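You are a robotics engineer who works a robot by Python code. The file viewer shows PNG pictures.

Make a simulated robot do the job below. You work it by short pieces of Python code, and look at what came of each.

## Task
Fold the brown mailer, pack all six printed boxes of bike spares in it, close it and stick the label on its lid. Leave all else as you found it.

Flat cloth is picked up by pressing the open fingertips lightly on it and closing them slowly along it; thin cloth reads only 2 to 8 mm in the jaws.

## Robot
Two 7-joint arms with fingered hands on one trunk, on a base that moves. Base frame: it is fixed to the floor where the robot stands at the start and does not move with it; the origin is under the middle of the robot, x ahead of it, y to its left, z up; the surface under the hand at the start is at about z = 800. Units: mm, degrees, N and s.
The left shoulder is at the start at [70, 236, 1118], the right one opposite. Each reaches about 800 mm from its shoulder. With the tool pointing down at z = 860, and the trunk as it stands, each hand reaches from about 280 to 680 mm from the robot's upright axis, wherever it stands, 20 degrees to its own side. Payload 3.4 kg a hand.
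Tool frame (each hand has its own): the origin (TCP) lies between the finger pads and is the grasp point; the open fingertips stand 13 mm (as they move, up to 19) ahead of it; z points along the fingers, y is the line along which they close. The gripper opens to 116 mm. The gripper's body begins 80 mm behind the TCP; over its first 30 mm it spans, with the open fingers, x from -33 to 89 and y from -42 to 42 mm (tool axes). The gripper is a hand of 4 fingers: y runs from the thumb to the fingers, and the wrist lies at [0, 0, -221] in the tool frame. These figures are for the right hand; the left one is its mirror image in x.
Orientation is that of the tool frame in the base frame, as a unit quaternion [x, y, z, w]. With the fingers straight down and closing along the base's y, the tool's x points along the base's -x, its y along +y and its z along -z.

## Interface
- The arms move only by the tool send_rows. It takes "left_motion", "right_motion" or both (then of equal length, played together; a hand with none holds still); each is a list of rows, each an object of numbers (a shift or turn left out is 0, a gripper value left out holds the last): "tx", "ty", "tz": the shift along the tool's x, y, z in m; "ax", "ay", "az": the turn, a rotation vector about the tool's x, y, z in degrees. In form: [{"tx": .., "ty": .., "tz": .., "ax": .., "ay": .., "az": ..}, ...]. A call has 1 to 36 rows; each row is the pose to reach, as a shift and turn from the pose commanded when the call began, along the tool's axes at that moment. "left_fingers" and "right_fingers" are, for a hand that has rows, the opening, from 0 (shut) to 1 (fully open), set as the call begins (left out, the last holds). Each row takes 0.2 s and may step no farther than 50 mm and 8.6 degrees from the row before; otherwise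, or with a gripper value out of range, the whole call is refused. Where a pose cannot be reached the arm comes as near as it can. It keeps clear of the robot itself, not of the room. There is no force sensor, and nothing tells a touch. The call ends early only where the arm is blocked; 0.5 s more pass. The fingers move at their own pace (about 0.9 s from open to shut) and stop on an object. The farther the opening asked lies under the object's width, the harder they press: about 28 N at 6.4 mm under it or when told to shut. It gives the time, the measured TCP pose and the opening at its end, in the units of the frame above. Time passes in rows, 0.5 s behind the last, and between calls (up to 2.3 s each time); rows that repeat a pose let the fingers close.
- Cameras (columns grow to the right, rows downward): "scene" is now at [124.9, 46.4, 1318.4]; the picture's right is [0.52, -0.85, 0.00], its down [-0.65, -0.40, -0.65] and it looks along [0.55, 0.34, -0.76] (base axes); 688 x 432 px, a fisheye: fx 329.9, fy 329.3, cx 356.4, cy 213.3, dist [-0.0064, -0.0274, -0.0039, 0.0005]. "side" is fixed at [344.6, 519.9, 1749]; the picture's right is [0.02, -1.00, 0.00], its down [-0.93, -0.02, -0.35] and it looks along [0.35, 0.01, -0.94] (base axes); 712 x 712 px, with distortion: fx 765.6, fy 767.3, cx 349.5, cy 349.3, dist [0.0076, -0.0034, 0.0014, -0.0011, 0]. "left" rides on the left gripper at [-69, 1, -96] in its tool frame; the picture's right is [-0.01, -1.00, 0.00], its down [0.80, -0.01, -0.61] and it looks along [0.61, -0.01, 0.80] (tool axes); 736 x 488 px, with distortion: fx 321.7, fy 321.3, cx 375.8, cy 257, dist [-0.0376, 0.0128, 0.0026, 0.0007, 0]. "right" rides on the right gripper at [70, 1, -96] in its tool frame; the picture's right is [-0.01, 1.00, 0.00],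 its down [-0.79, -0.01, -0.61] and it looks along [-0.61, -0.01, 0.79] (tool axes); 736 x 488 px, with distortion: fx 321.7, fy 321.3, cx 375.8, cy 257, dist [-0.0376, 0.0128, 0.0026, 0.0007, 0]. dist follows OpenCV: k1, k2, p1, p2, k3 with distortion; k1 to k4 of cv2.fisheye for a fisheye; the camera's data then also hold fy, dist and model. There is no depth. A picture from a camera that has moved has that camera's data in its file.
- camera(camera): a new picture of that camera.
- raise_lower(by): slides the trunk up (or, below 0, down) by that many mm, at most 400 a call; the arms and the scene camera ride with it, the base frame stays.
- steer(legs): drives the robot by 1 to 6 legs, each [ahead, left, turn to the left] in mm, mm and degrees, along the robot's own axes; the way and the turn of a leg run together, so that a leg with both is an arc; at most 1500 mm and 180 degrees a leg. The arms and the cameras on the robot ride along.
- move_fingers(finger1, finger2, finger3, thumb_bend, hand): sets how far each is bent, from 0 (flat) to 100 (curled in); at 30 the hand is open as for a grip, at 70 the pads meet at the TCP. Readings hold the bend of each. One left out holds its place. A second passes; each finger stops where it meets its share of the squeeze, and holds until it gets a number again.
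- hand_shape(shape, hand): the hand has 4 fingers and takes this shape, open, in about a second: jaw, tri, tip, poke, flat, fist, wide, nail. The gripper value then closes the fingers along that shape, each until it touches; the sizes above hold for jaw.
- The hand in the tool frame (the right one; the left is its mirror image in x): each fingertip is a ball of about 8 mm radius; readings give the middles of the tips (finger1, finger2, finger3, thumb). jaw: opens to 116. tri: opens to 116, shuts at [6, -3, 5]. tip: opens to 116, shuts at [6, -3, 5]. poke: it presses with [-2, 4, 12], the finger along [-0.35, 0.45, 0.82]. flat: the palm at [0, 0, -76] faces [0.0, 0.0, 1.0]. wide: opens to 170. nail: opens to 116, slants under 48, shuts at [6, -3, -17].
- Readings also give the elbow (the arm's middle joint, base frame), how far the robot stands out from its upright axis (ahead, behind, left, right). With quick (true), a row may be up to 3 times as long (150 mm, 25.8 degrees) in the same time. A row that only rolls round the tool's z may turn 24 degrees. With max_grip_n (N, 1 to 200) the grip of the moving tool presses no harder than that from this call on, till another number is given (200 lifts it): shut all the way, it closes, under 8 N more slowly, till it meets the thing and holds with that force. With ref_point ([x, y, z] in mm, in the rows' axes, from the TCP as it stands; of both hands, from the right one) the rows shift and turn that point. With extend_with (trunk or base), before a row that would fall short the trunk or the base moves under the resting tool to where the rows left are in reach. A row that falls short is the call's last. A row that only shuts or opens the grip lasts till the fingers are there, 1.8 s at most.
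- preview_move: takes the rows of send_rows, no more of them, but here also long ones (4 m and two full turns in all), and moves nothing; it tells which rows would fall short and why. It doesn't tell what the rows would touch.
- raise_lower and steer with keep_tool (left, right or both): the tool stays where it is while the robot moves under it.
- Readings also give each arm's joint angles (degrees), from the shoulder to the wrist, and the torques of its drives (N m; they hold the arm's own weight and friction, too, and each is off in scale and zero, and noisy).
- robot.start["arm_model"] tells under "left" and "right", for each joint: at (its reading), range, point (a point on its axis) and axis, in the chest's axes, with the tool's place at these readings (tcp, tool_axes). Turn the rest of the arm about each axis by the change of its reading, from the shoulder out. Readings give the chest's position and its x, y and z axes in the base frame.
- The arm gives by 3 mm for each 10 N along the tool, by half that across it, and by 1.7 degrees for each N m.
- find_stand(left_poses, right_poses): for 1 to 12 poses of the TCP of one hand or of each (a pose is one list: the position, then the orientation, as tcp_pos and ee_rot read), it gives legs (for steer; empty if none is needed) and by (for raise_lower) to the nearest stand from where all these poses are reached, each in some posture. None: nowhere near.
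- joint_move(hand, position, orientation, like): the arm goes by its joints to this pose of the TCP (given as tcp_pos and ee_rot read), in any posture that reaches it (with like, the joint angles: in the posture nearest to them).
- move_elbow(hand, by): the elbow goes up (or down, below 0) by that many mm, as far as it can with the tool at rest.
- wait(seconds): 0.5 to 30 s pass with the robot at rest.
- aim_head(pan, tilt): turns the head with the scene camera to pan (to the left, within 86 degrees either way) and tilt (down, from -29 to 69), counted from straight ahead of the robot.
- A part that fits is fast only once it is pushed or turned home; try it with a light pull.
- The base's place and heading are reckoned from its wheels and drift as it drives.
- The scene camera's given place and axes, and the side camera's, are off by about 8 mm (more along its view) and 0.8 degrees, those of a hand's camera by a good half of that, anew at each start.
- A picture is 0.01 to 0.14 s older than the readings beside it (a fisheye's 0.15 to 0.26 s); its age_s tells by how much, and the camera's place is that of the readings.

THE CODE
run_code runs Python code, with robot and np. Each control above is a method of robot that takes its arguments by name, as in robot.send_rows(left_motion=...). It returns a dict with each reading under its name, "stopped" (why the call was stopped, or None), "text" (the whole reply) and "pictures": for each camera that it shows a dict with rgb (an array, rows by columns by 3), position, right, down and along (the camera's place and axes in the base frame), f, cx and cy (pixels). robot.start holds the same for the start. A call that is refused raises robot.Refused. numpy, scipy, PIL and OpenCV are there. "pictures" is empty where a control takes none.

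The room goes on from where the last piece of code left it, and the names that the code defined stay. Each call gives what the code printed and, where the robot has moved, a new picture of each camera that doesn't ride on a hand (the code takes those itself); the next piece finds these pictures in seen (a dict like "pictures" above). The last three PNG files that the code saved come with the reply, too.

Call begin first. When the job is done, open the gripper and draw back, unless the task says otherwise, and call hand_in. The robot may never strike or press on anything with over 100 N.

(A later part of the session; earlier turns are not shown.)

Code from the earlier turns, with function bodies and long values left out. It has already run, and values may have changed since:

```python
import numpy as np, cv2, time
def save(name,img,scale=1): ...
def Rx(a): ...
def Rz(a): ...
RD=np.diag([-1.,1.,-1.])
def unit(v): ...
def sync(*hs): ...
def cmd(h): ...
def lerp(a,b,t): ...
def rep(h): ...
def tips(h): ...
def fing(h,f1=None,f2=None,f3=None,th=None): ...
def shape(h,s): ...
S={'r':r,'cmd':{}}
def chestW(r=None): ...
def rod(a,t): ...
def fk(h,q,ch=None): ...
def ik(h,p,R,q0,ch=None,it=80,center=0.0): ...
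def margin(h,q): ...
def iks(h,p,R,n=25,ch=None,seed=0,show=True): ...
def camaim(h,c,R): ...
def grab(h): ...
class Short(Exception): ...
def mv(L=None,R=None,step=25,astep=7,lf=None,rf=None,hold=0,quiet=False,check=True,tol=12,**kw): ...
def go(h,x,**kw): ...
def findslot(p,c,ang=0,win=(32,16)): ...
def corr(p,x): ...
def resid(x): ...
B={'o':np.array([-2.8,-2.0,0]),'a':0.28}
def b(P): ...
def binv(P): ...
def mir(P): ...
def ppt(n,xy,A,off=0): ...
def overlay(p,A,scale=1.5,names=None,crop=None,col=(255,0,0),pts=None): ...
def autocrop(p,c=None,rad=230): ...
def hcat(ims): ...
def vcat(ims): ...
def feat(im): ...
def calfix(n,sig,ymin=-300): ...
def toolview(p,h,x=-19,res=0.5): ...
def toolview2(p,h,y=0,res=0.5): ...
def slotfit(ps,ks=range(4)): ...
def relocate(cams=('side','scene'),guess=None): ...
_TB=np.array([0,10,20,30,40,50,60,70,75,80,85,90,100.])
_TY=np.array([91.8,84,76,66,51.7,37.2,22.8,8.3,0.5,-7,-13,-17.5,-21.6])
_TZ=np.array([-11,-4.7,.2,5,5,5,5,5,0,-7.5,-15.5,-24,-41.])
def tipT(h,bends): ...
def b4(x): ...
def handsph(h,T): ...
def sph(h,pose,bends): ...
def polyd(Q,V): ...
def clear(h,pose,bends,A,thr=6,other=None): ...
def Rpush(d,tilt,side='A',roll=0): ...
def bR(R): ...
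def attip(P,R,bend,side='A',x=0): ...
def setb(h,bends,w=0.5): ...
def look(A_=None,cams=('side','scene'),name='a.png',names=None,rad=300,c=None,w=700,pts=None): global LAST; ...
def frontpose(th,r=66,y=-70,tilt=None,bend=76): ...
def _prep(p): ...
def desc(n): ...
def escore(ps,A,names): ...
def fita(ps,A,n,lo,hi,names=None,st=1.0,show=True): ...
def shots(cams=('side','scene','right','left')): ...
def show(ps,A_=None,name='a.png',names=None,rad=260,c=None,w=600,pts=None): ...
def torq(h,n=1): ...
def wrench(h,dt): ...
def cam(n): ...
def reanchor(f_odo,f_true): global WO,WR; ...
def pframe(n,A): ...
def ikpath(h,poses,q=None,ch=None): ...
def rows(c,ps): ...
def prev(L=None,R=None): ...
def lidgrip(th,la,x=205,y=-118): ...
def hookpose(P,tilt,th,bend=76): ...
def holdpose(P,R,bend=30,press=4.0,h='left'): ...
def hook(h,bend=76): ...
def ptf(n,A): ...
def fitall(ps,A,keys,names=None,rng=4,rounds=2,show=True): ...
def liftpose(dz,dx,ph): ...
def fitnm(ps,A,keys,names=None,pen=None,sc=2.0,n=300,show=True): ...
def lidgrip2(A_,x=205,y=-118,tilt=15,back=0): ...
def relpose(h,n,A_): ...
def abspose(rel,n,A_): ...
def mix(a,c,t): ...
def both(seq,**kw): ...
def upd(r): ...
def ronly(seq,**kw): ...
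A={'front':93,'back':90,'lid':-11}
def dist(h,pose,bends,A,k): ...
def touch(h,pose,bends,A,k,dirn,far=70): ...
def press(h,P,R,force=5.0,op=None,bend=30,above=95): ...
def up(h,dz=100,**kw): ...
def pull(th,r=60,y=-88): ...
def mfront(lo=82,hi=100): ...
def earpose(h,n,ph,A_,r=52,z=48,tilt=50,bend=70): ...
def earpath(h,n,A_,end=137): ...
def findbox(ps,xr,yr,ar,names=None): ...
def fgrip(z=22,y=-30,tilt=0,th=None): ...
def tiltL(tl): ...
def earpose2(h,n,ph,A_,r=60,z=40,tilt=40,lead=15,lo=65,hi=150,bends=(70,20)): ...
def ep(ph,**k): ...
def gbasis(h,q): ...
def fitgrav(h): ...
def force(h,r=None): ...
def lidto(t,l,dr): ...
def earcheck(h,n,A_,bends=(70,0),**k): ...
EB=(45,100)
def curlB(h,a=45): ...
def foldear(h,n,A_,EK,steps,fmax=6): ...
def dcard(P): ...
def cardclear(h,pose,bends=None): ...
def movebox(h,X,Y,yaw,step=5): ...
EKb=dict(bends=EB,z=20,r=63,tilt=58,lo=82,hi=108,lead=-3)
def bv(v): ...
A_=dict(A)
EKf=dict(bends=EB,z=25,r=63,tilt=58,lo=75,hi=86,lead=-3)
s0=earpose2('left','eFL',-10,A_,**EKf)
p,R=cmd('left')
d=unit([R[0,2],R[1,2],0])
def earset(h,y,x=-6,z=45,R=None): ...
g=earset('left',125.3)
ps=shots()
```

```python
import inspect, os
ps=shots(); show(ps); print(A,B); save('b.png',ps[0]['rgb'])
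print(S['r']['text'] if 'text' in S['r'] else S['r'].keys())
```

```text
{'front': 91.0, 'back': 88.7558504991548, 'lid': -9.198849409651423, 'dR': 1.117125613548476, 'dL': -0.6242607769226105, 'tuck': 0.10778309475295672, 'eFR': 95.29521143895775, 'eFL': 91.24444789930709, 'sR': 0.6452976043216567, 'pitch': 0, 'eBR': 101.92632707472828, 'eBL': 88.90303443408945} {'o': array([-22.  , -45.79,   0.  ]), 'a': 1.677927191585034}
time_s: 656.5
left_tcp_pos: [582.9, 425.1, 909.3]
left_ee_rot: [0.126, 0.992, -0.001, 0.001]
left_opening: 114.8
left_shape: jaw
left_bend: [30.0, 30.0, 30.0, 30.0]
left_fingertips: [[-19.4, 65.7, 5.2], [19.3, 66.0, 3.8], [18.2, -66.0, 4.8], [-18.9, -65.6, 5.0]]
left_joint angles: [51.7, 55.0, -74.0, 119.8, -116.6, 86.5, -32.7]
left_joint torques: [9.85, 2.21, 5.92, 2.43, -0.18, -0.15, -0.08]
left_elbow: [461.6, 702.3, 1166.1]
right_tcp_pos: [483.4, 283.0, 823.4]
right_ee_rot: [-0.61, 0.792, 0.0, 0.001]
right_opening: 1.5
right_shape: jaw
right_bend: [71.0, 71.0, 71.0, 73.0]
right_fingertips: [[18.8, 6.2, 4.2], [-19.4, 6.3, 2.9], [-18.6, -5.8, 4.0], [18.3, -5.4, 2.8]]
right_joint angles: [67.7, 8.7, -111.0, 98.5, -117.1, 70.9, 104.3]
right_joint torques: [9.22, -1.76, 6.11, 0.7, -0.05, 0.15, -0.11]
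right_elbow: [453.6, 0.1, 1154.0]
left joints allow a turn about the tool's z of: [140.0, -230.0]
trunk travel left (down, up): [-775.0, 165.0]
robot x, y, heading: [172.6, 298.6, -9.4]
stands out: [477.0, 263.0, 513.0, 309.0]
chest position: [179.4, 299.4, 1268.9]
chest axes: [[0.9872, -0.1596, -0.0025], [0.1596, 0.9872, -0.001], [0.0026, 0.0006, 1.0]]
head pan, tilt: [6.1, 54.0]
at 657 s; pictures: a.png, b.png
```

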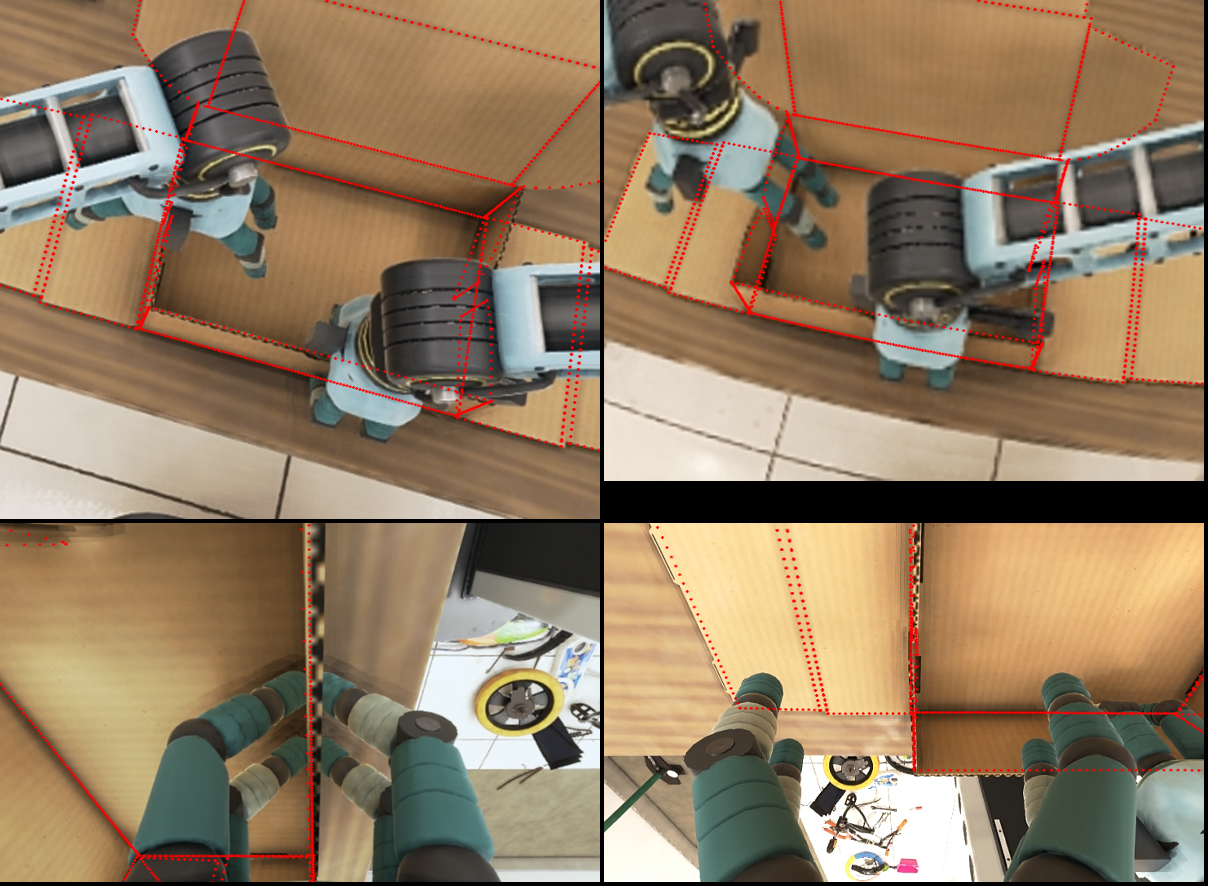

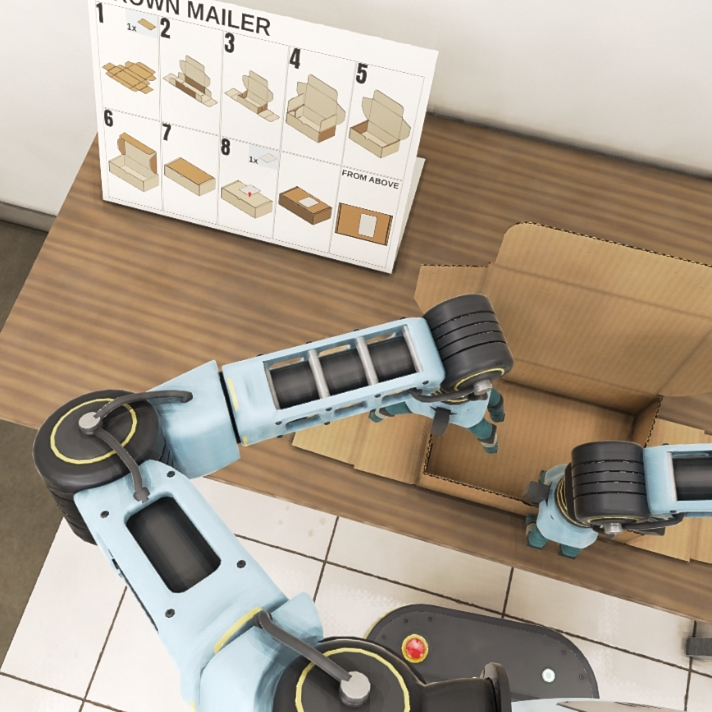

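```python
def sidepose(sg,al,be,s,tilt,bendA,x=-20,off=0,A0=None,pan='i',side='A'):
    """tips of outer side touch the outside face of inner wall at s from the spine"""
    n='L' if sg>0 else 'R'; A2={**(A0 or A),'s'+n:al,'p'+n:be/2,'i'+n:be/2}
    y0=212.5 if pan=='i' else 127.5
    P=ppt(pan+n,[x,sg*(y0+s)],A2,off=-(9.4+off))[0]
    R=bR(Rpush([0,-sg],tilt,side)); return attip(P,R,bendA,side),A2
print(Rpush([0,-1],20,'A'), Rpush([0,1],20,'B'))
other=(cmd('right'),None)
path=[]
for al,be,s,tilt in [(8,4,62,20),(20,10,60,20),(35,16,60,22),(50,18,60,25),(65,20,60,28),(80,22,60,30),(89,28,60,32),(89,40,60,35)]:
    ps_,A2=sidepose(1,al,be,s,tilt,76); path.append(ps_)
    print(al,be,np.round(binv(ps_[0])),clear('left',ps_,(76,20),A2,other=other),cardclear('left',ps_,(76,20)) if 0 else '')
ikpath('left',path)
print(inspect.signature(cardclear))
```

```text
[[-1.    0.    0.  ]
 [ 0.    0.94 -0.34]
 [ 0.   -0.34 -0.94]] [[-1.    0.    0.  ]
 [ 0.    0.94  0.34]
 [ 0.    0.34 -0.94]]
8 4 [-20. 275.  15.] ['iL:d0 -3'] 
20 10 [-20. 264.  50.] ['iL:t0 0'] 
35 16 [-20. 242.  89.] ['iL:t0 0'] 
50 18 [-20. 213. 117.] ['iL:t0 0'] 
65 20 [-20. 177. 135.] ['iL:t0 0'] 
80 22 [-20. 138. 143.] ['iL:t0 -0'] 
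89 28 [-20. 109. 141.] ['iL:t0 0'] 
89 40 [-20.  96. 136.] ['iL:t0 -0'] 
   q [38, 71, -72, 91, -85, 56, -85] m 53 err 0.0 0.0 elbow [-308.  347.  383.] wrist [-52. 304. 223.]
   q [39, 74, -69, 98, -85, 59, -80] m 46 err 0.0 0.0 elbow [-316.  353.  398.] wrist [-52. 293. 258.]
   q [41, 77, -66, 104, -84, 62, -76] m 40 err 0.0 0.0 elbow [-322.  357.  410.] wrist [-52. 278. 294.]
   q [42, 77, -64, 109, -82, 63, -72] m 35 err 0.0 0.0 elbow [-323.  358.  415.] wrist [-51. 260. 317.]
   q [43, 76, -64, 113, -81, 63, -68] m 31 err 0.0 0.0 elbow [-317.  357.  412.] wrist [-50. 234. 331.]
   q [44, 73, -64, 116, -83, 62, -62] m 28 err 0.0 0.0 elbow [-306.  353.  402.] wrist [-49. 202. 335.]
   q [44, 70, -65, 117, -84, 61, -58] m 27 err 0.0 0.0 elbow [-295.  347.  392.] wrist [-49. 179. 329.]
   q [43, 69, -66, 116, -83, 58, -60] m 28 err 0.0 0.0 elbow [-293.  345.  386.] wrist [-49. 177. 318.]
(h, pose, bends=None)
at 657 s; pictures: none, as the robot has not moved
```

```python
R20=bR(Rpush([0,-1],20,'A'))
pre=attip(b([-20,312,14]),R20,76)
go('left',[(b([-20,200,130]),None),(pre[0]+[0,0,75],R20)],step=30,max_grip_n=200)
hook('left')
print(clear('left',pre,None,A))
G0=cmd('right')
def rolled(G,r,sg=1):
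    Rr=bR(Rx(r*sg))@bR(np.eye(3)).T; o=b([0,-sg*127.5,0]); return (o+Rr@(G[0]-o),Rr@G[1])
go('left',pre,step=15)
go('right',rolled(G0,6),step=4,astep=1.5)
ps=shots(); A2={**A,'roll':6,'py':-127.5,'sR':6}; fita(ps,A2,'sL',-10,6,names=['sL','iL']); show(ps,A2,rad=330)
```

```text
left pos [-50.1 266.9  87. ] err [ 1.1  1.  -0.2] rot err [-0.2 -0.1  0.3] open 115.1 bend [30.0, 30.0, 30.0, 30.0] q [42, 80, -68, 96, -79, 64, -87]
[76.0, 76.0, 0.0, 4.0] [[-19.4, -0.4, -2.0], [18.8, -2.0, -2.0], [18.5, -92.2, -11.7], [-18.6, -90.7, -10.4]]
[]
left pos [-51.4 266.5  12.5] err [-0.2  0.5  0.3] rot err [ 0.  -0.  -0.3] open 75.4 bend [76.0, 76.0, 0.0, 4.0] q [37, 72, -70, 85, -81, 57, -93]
right pos [-102.8  -84.8   31.6] err [1.3 1.5 0.1] rot err [-0.3 -0.2  0.1] open 1.5 bend [71.0, 71.0, 71.0, 73.0] q [69, 14, -111, 104, -120, 66, 105]
sL [(-2.0, 15.8), (-8.0, 1.2)]
at 665 s; pictures: scene, side, a.png
```

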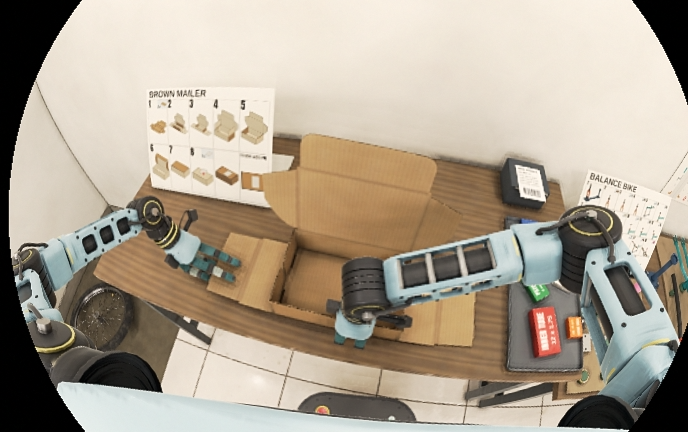

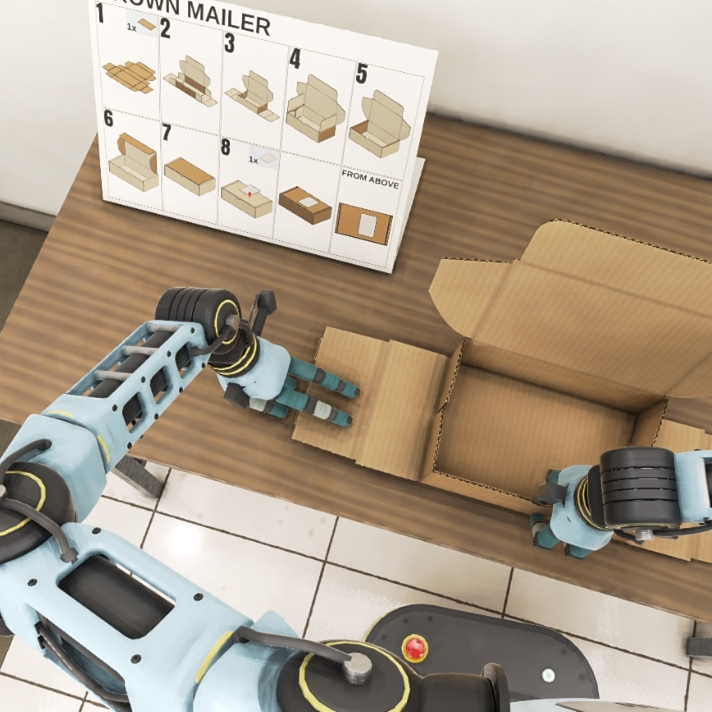

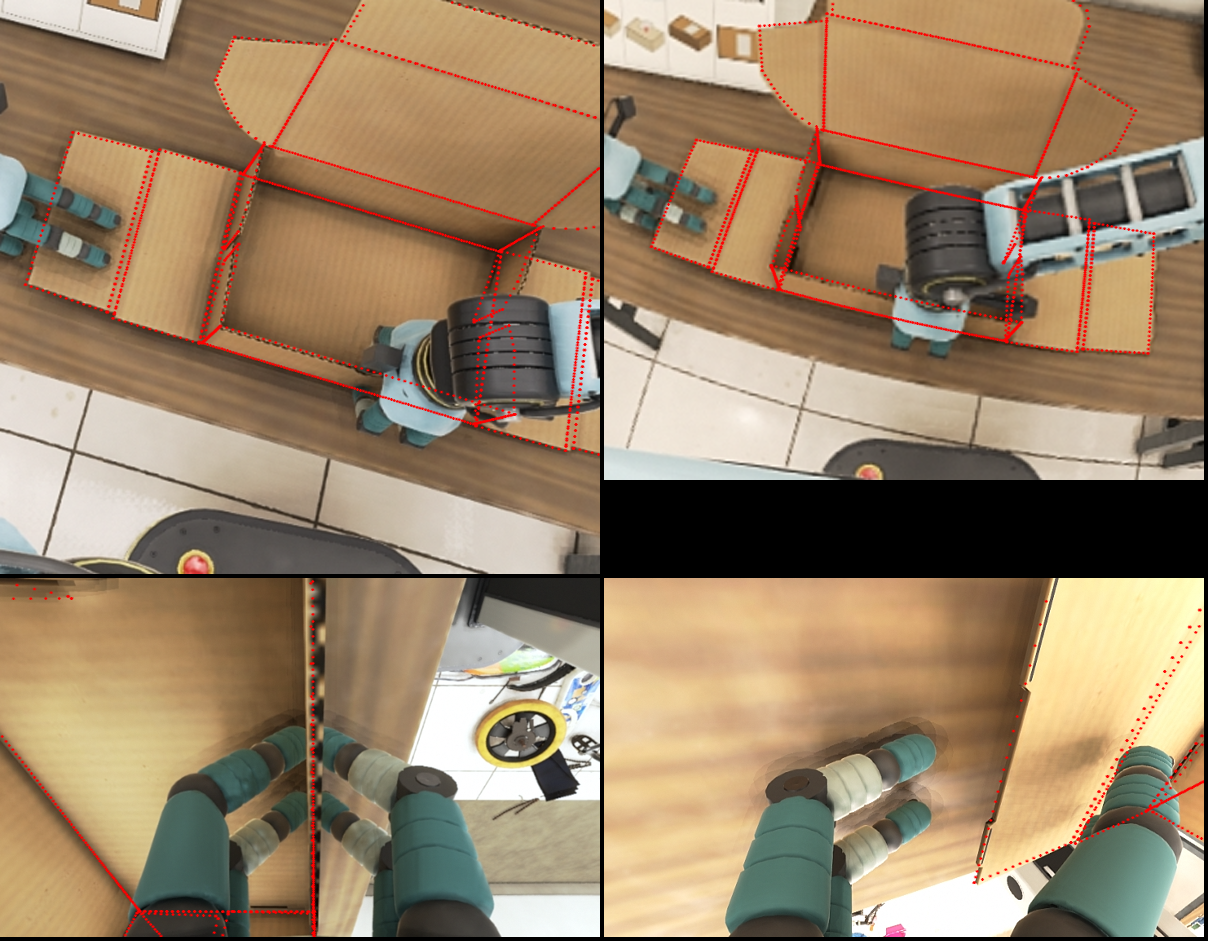

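```python
go('left',attip(b([-20,274,14]),R20,76),step=10,quiet=True)
p1,_=sidepose(1,11,5,61,20,76)
mv(L=p1,R=G0,step=5,astep=1.5,quiet=True)
path=[]
for al,be,s,tilt in [(20,10,60,20),(28,13,60,21),(35,16,60,22),(43,17,60,23),(50,18,60,25)]:
    ps_,A2=sidepose(1,al,be,s,tilt,76); path.append(ps_)
go('left',path,step=10)
ps=shots(); fitnm(ps,A2,['sL','pL','iL']); show(ps,A2,rad=330); print(force('left'),force('right'))
```

```text
left pos [-47.9 166.8 117. ] err [0.3 0.5 0.3] rot err [ 0.1 -0.1 -0. ] open 76.7 bend [75.0, 75.0, 0.0, 4.0] q [43, 78, -65, 110, -82, 63, -72]
{'sL': 50.3, 'pL': 9.6, 'iL': 6.1} score 348.4
[-0.3 -1.   1. ] [0.2 0.2 0.9]
at 671 s; pictures: scene, side, a.png
```

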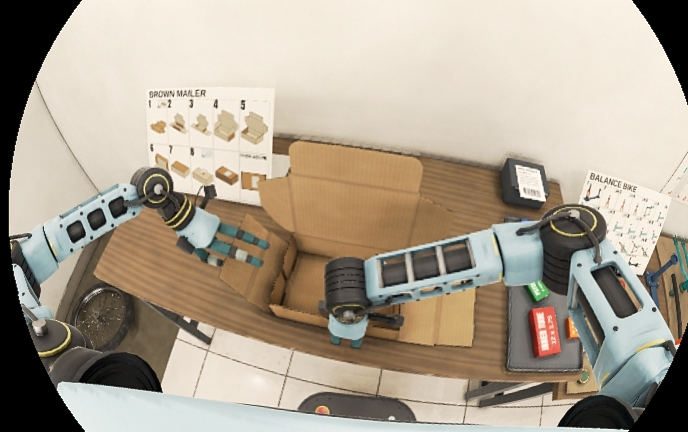

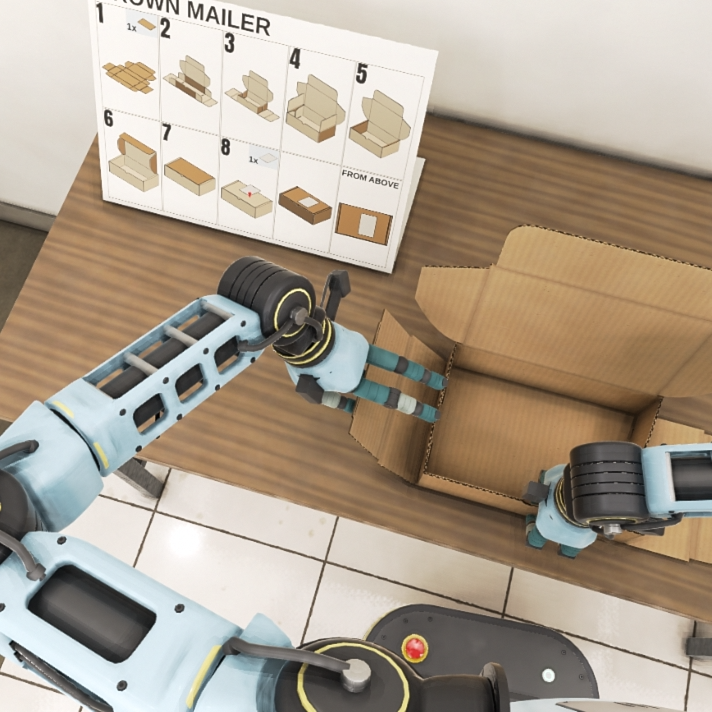

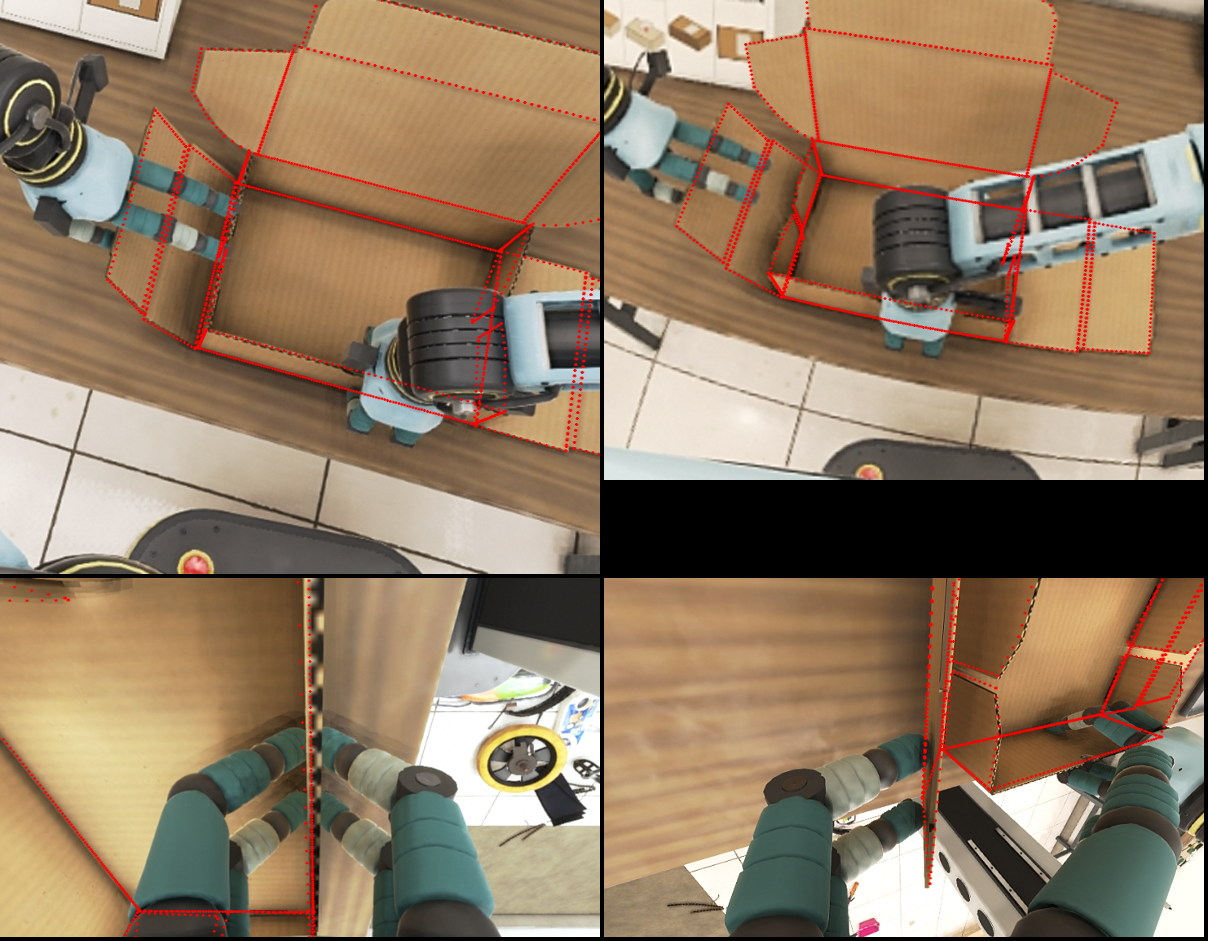

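```python
fing('left',None,None,25,25)
path=[]
for al,be,s,tilt in [(58,18,60,26),(65,19,60,28),(73,20,60,29),(80,22,60,30),(85,24,60,31),(89,26,60,32),(89,36,60,34)]:
    ps_,A2=sidepose(1,al,be,s,tilt,76); path.append(ps_)
print(clear('left',ps_,None,A2,other=(cmd('right'),None)))
go('left',path,step=8)
ps=shots(); fitnm(ps,A2,['sL','pL','iL']); show(ps,A2,rad=330); print(force('left'),force('right'))
```

```text
['iL:t0 1']
left pos [-46.4  54.1 138.5] err [-1.5  0.2  0.4] rot err [0.1 0.4 0. ] open 53.5 bend [76.0, 78.0, 25.0, 24.0] q [47, 70, -69, 117, -83, 58, -59]
{'sL': 89.5, 'pL': 14.6, 'iL': 20.4} score 282.7
[ 0.4 -2.4 -1. ] [-0.2  1.5  1.6]
at 677 s; pictures: scene, side, a.png
```

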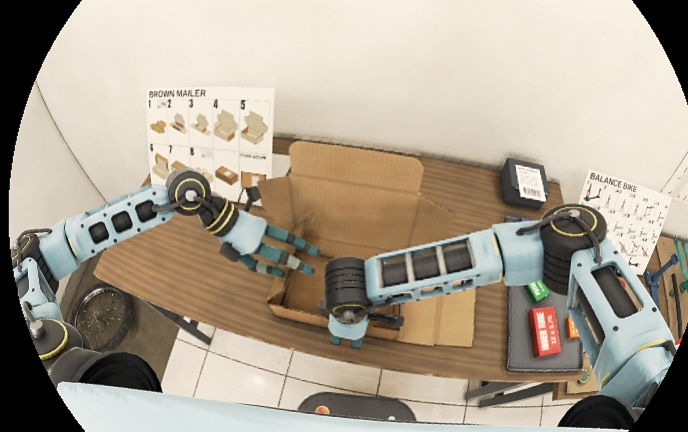

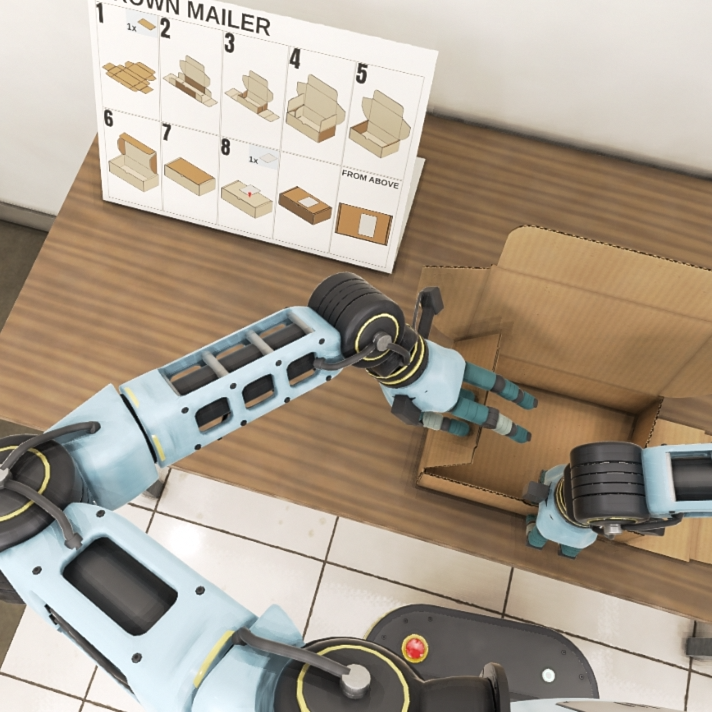

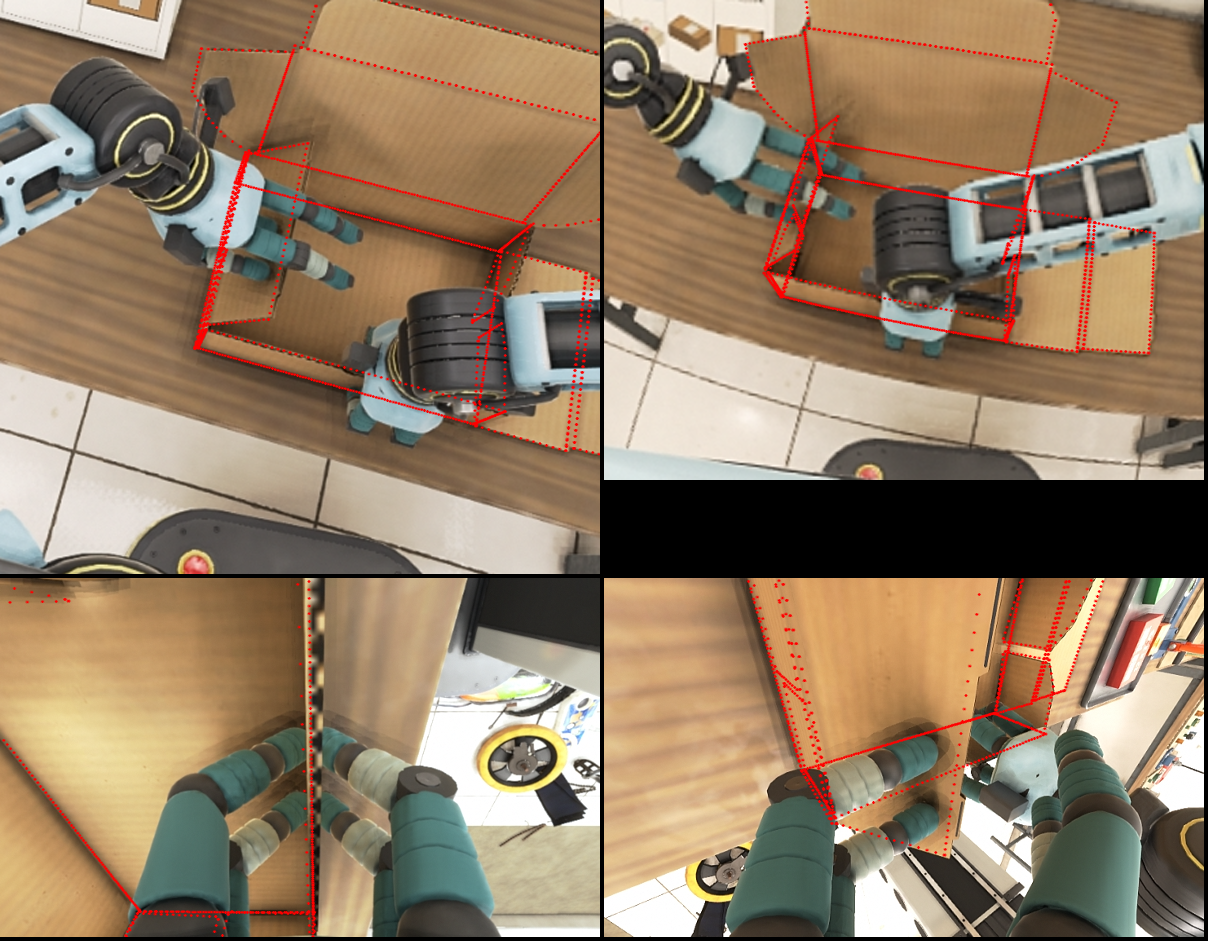

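```python
path=[]
for al,be,s,tilt in [(85,22,60,32),(75,15,60,32),(65,10,60,32),(55,6,60,32),(45,4,60,32)]:
    ps_,A2=sidepose(1,al,be,s,tilt,76); path.append(ps_)
path.append((path[-1][0]+[0,15,0],path[-1][1]))
go('left',path,step=10)
A2.update(sL=52,pL=2,iL=2)
ps=shots(); fita(ps,A2,'sL',35,70,names=['sL','iL']); fitnm(ps,A2,['sL','pL','iL']); show(ps,A2,rad=330); A.update({k:A2[k] for k in ('sL','pL','iL')})
from scipy.optimize import brentq
def tipyz(bend,side): return np.array([np.interp(bend,_TB,_TY)*(1 if side=='A' else -1),np.interp(bend,_TB,_TZ)])
def rollpose(sg,be,zT,bA,bB,x=-12,al=90,A0=None,dy=0):
    """outer tips (bend bA) on the outer wall at height zT, leading tips (bend bB) on inner wall folded by be. left hand yaw0: outer=A ; right side yaw0: outer=B"""
    n='L' if sg>0 else 'R'; A2={**(A0 or A),'s'+n:al,'p'+n:be/2,'i'+n:be/2}
    T=binv(ppt('s'+n,[x,sg*(127.5+zT-1.4)],A2,off=-9.4-dy))[0]
    gap=np.linalg.norm(tipyz(bA,'A')-tipyz(bB,'B'))
    f=lambda s: binv(ppt('i'+n,[x,sg*(212.5+s)],A2,off=-9.4))[0]
    ss=np.linspace(15,110,191); d=np.array([np.linalg.norm(f(s)-T) for s in ss]); i0=d.argmin(); s=ss[i0+np.abs(d[i0:]-gap).argmin()]
    L=f(s); v=L-T; t0=tipyz(bB,'B')-tipyz(bA,'A')
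    tilt=np.degrees(np.arctan2(v[2],-sg*v[1])-np.arctan2(-t0[1],-t0[0]))
    side='A' if sg>0 else 'B'
    R=bR(Rpush([0,-sg],tilt,side)); return attip(b(T),R,bA,side),A2,s,tilt
other=(cmd('right'),None); path=[]
for be,zT,bA,bB in [(20,55,66,31),(40,55,66,31),(60,55,66,31),(80,55,66,31),(100,55,66,31),(110,52,66,31),(125,50,66,40),(140,42,66,46),(155,36,66,54),(170,32,66,61),(178,30,66,66)]:
    P_,A2,s,tilt=rollpose(1,be,zT,bA,bB); path.append(P_)
    print(be,'s',s,'tilt',round(tilt),np.round(binv(P_[0])),clear('left',P_,(bA,bB),A2,other=other))
ikpath('left',path)
```

```text
left pos [-49.  201.3  98.7] err [-0.1 -1.1  0.4] rot err [-0.4  0.2  0.1] open 53.7 bend [76.0, 76.0, 25.0, 24.0] q [41, 78, -67, 98, -68, 62, -90]
sL [(57.0, 21.0), (47.0, 10.9), (70.0, -1.1)]
{'sL': 56.2, 'pL': 2.8, 'iL': 2.2} score 322.9
20 s 45.0 tilt 77 [-12. 139.  69.] ['eFL:t1 4', 'eBL:t0 1', 'sL:t0 0', 'iL:t3 -0']
40 s 44.5 tilt 65 [-12. 135.  69.] ['eFL:t1 4', 'eBL:t0 1', 'sL:t0 0', 'iL:t2 0']
60 s 46.5 tilt 52 [-12. 132.  68.] ['eFL:t1 4', 'eBL:t0 1', 'sL:t0 0', 'iL:t2 0']
80 s 51.0 tilt 38 [-12. 129.  67.] ['eFL:t1 4', 'eBL:t0 1', 'sL:t0 0', 'iL:t2 0']
100 s 58.5 tilt 21 [-12. 126.  64.] ['eFL:t1 4', 'eBL:t0 1', 'sL:t0 0', 'iL:t2 -0']
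110 s 62.0 tilt 14 [-12. 124.  60.] ['eFL:t1 4', 'eBL:t0 1', 'sL:t0 0', 'iL:t2 0']
125 s 54.5 tilt 8 [-12. 124.  56.] ['eFL:t1 4', 'eBL:t0 1', 'sL:t0 0', 'iL:t2 -0']
140 s 53.0 tilt 6 [-12. 123.  48.] ['eFL:t1 4', 'eBL:t0 1', 'sL:t0 0', 'iL:t2 0']
155 s 50.0 tilt 5 [-12. 123.  42.] ['eFL:t1 4', 'eBL:t0 1', 'sL:t0 0', 'iL:t2 -0']
170 s 56.5 tilt -9 [-12. 122.  34.] ['eFL:t1 4', 'eBL:t0 1', 'sL:t0 0', 'iL:t2 0']
178 s 57.5 tilt -15 [-12. 122.  31.] ['eFL:t1 4', 'eBL:t0 1', 'sL:t0 0', 'iL:t3 -0', 'HAND wr-wr 24']
   q [28, 52, -62, 65, -30, 78, -125] m 37 err 0.0 0.0 elbow [-283.  302.  306.] wrist [-44. 309. 117.]
   q [26, 58, -58, 79, -43, 66, -113] m 49 err 0.0 0.0 elbow [-300.  320.  325.] wrist [-44. 290. 163.]
   q [28, 63, -59, 91, -58, 58, -98] m 53 err 0.0 0.0 elbow [-304.  332.  345.] wrist [-43. 261. 205.]
   q [35, 65, -64, 102, -78, 55, -77] m 42 err 0.0 0.0 elbow [-297.  337.  359.] wrist [-42. 218. 242.]
   q [43, 62, -72, 109, -101, 62, -53] m 35 err 0.0 0.0 elbow [-274.  331.  362.] wrist [-40. 158. 271.]
   q [48, 59, -77, 111, -108, 66, -46] m 33 err 0.0 0.0 elbow [-259.  325.  362.] wrist [-39. 132. 274.]
   q [53, 56, -82, 111, -113, 69, -39] m 33 err 0.0 0.0 elbow [-242.  318.  363.] wrist [-39. 109. 275.]
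   q [55, 54, -87, 110, -115, 70, -37] m 34 err 0.0 0.0 elbow [-233.  313.  364.] wrist [-38.  99. 268.]
   q [56, 54, -88, 109, -115, 69, -36] m 35 err 0.0 0.0 elbow [-229.  311.  364.] wrist [-38.  96. 262.]
   q [63, 44, -98, 107, -122, 79, -25] m 36 err 0.0 0.0 elbow [-188.  281.  364.] wrist [-37.  41. 253.]
   q [67, 39, -105, 104, -121, 81, -20] m 34 err 0.0 0.0 elbow [-168.  264.  372.] wrist [-36.  20. 245.]
at 681 s; pictures: scene, side, a.png
```

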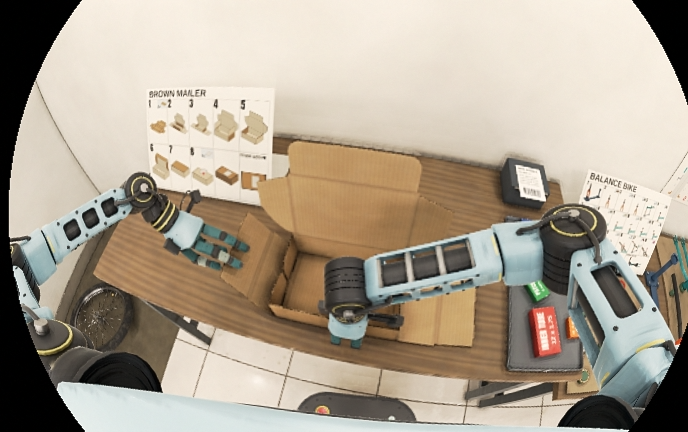

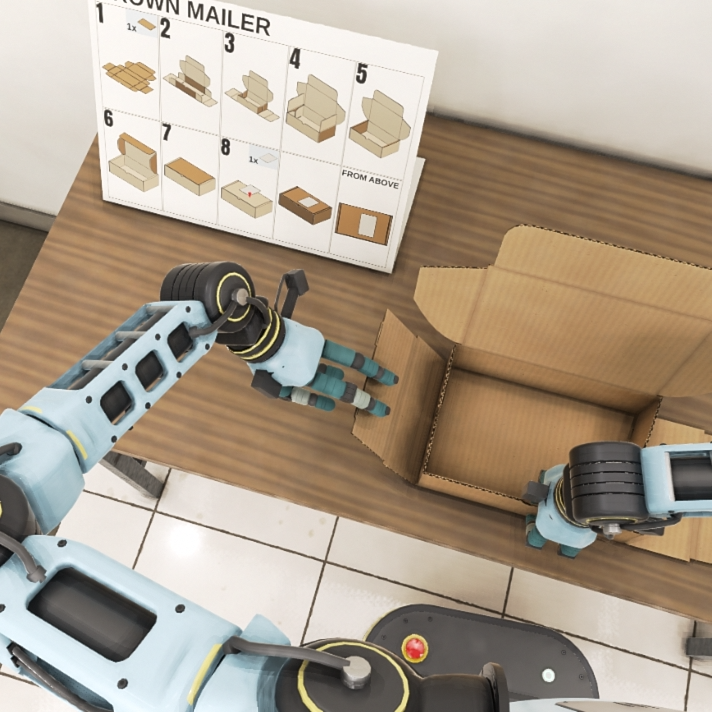

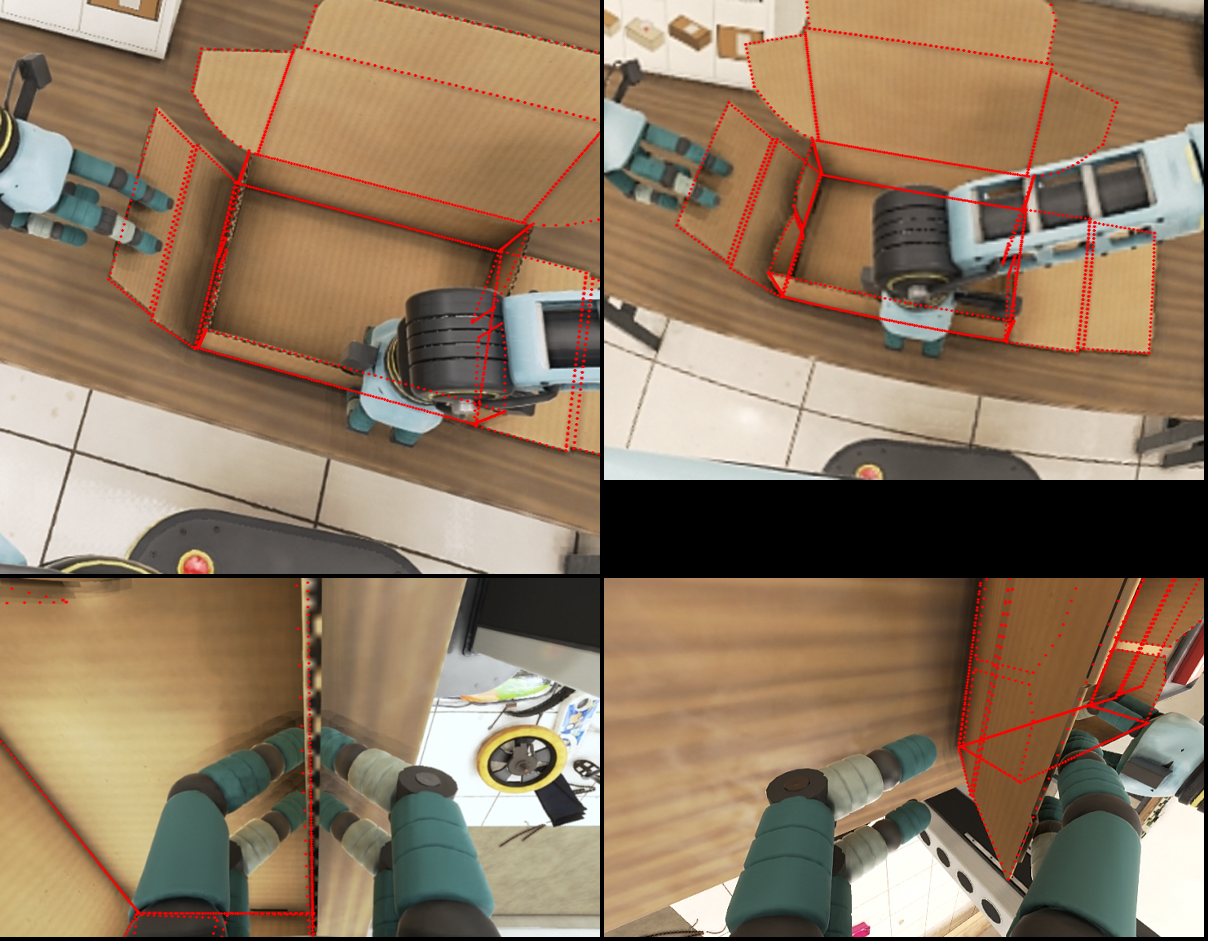

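```python
p,R=cmd('left'); go('left',[(p+[0,10,14],R),(p+[0,100,20],R)],step=20,quiet=True)
print(setb('left',(66,31),0.6),S['r']['left_fingertips'])
ps=shots(('side','scene','left')); fita(ps,A,'sL',35,70,names=['sL','iL']); fitnm(ps,A,['sL','pL','iL'])
Pe,A2,s,tilt=rollpose(1,40,55,66,31); Rr=Pe[1]
path=[]
for al,be in [(50,3),(58,6),(66,14),(74,20),(82,24),(89,28)]:
    A3={**A,'sL':al,'pL':be/2,'iL':be/2}
    P=ppt('iL',[-12,212.5+46],A3,off=-9.4)[0]; path.append(attip(P,Rr,31,'B'))
    print(al,np.round(binv(path[-1][0])),clear('left',path[-1],(66,31),A3))
st=(path[0][0]+[0,35,0],Rr)
for t in np.linspace(0,1,5): print(clear('left',lerp(cmd('left'),st,t),(66,31),A))
```

```text
[66.0, 66.0, 31.0, 31.0] [[-18.8, 13.0, 4.8], [18.8, 14.5, 4.9], [18.8, -65.0, 4.4], [-18.8, -65.0, 4.8]]
sL [(56.0, 22.3), (39.0, 8.3), (70.0, -2.2)]
{'sL': 56.5, 'pL': 5.0, 'iL': -0.6} score 283.9
50 [-12. 249.  41.] ['iL:t2 0']
58 [-12. 233.  54.] ['iL:t2 0']
66 [-12. 210.  66.] ['iL:t2 0']
74 [-12. 188.  73.] ['iL:t3 0']
82 [-12. 166.  75.] ['iL:t2 0']
89 [-12. 147.  74.] ['iL:t2 -0']
[]
[]
[]
[]
[]
at 685 s; pictures: scene, side
```

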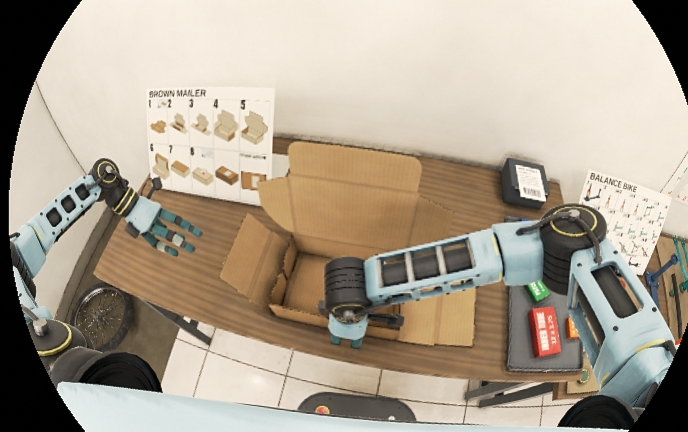

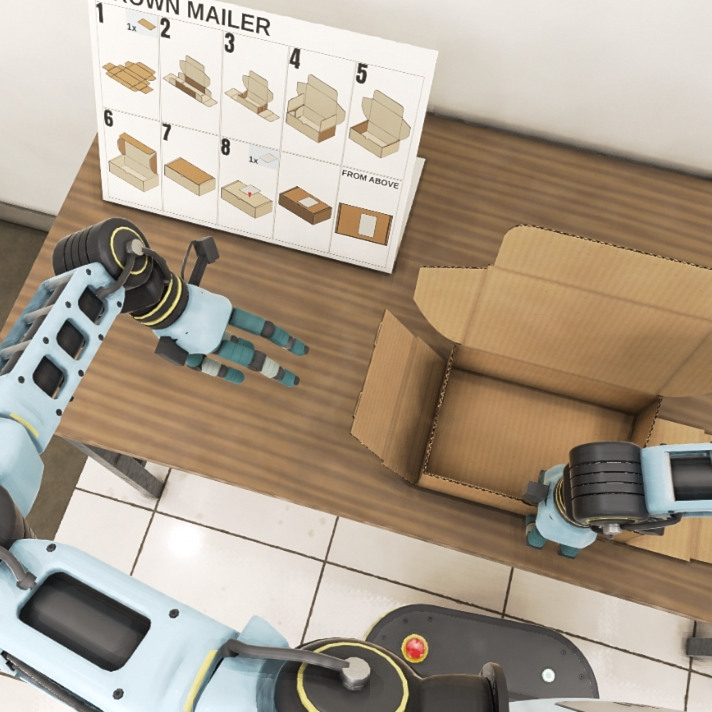

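```python
st=(path[0][0]+[0,25,8],Rr)
go('left',st,step=20,quiet=True)
go('left',[(path[0][0]+[0,0,6],Rr)]+path[1:],step=8,quiet=True)
pp=[rollpose(1,be,55,66,31,dy=1) for be in (40,50,60)]
go('left',[x[0] for x in pp],step=5,astep=3)
A2=pp[-1][1]; ps=shots(); fitnm(ps,A2,['sL','pL','iL']); show(ps,A2,rad=230,c=b([0,60,60])); print(force('left'),force('right'))
```

```text
left pos [-37.5  87.9  68.5] err [0.3 1.  0. ] rot err [-0.5  0.1  0.1] open 65.7 bend [66.0, 66.0, 30.0, 31.0] q [35, 65, -69, 92, -53, 55, -100]
{'sL': 90.4, 'pL': 18.8, 'iL': 34.0} score 276.1
[ 0.4 -1.6 -1.1] [0.3 1.6 2.4]
at 693 s; pictures: scene, side, a.png
```

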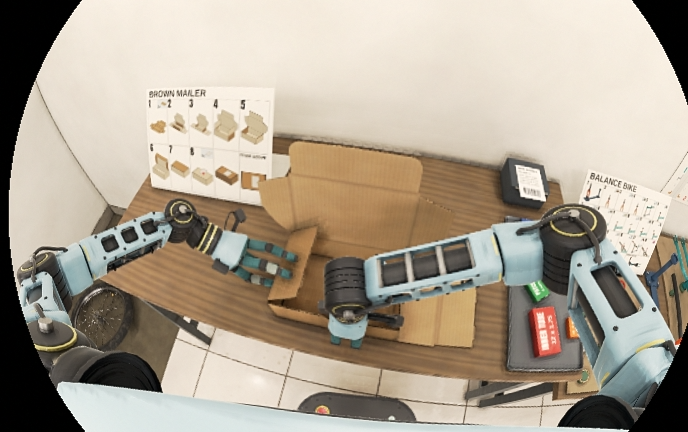

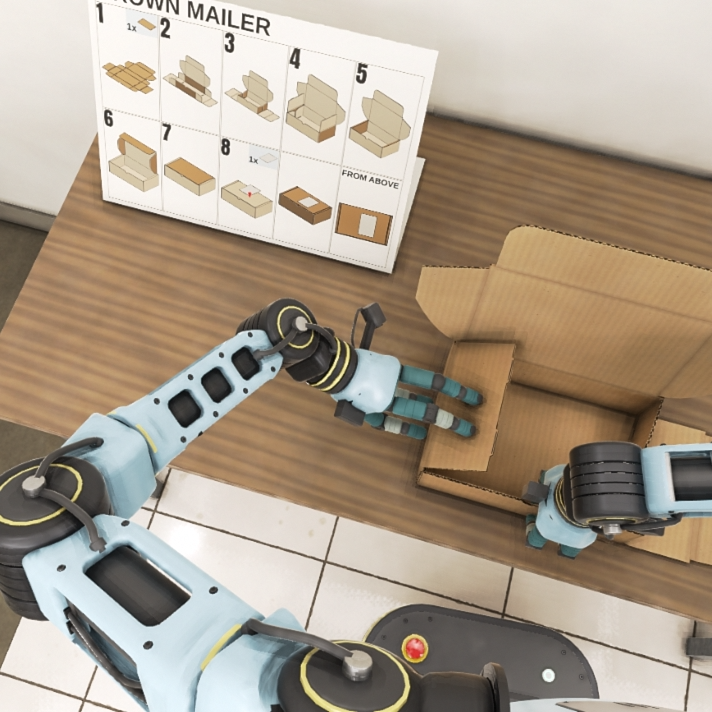

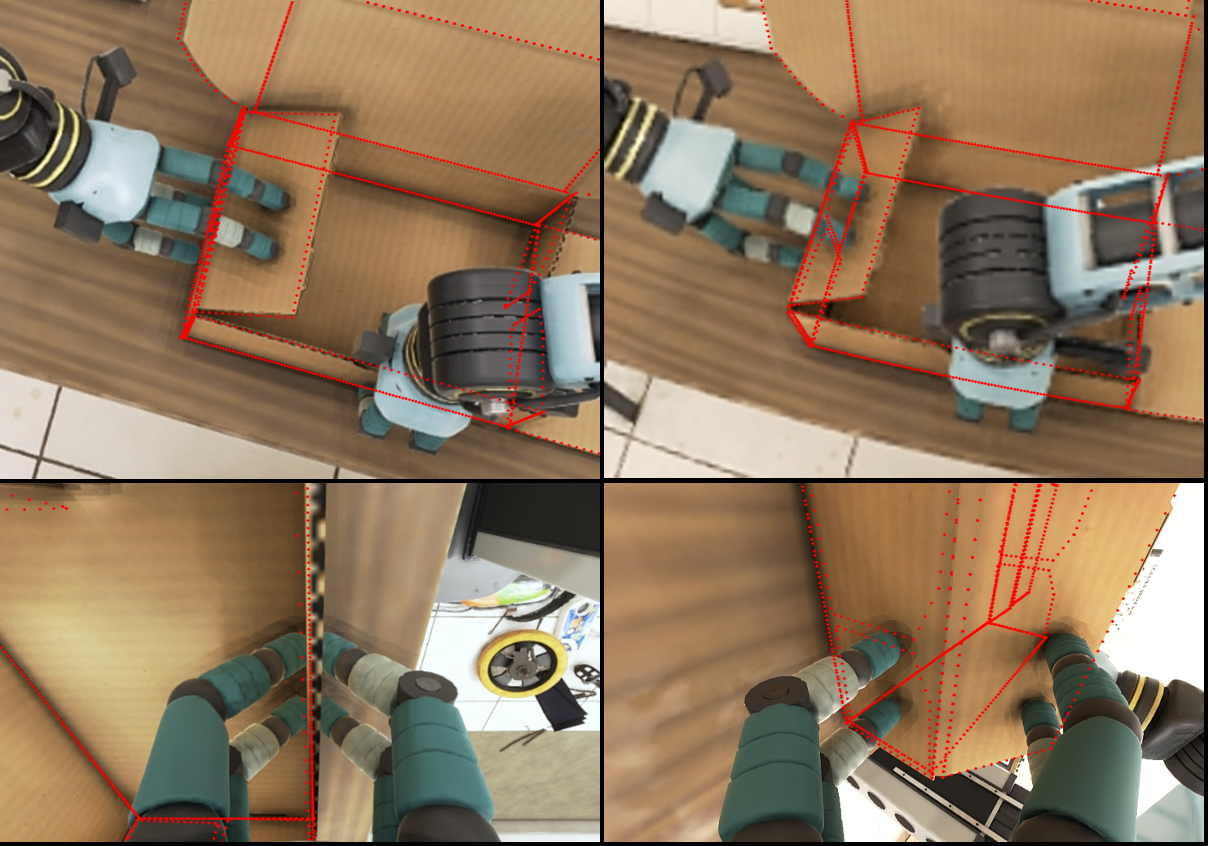

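```python
pp=[rollpose(1,be,zT,66,31,dy=0.5) for be,zT in ((70,55),(80,55),(90,55),(100,55),(110,52))]
go('left',[x[0] for x in pp],step=5,astep=3)
A2=pp[-1][1]; ps=shots(); fitnm(ps,A2,['X','Y','yaw','sL','pL','iL']); show(ps,A2,rad=230,c=b([0,60,60])); print(force('left'),force('right'))
save('b.png',hcat([ps[3]['rgb'],ps[2]['rgb']]))
```

```text
left pos [-37.9  79.7  60.9] err [-0.2  0.9  1.3] rot err [-0.4 -0.3  0.2] open 58.1 bend [66.0, 66.0, 31.0, 24.0] q [53, 60, -83, 111, -106, 63, -45]
{'X': -24.8, 'Y': -45.8, 'yaw': 0.9, 'sL': 91.0, 'pL': 56.3, 'iL': 57.9} score 312.9
[ 0.5  0.4 -1.6] [-0.1  0.6  2. ]
at 697 s; pictures: scene, side, a.png, b.png
```

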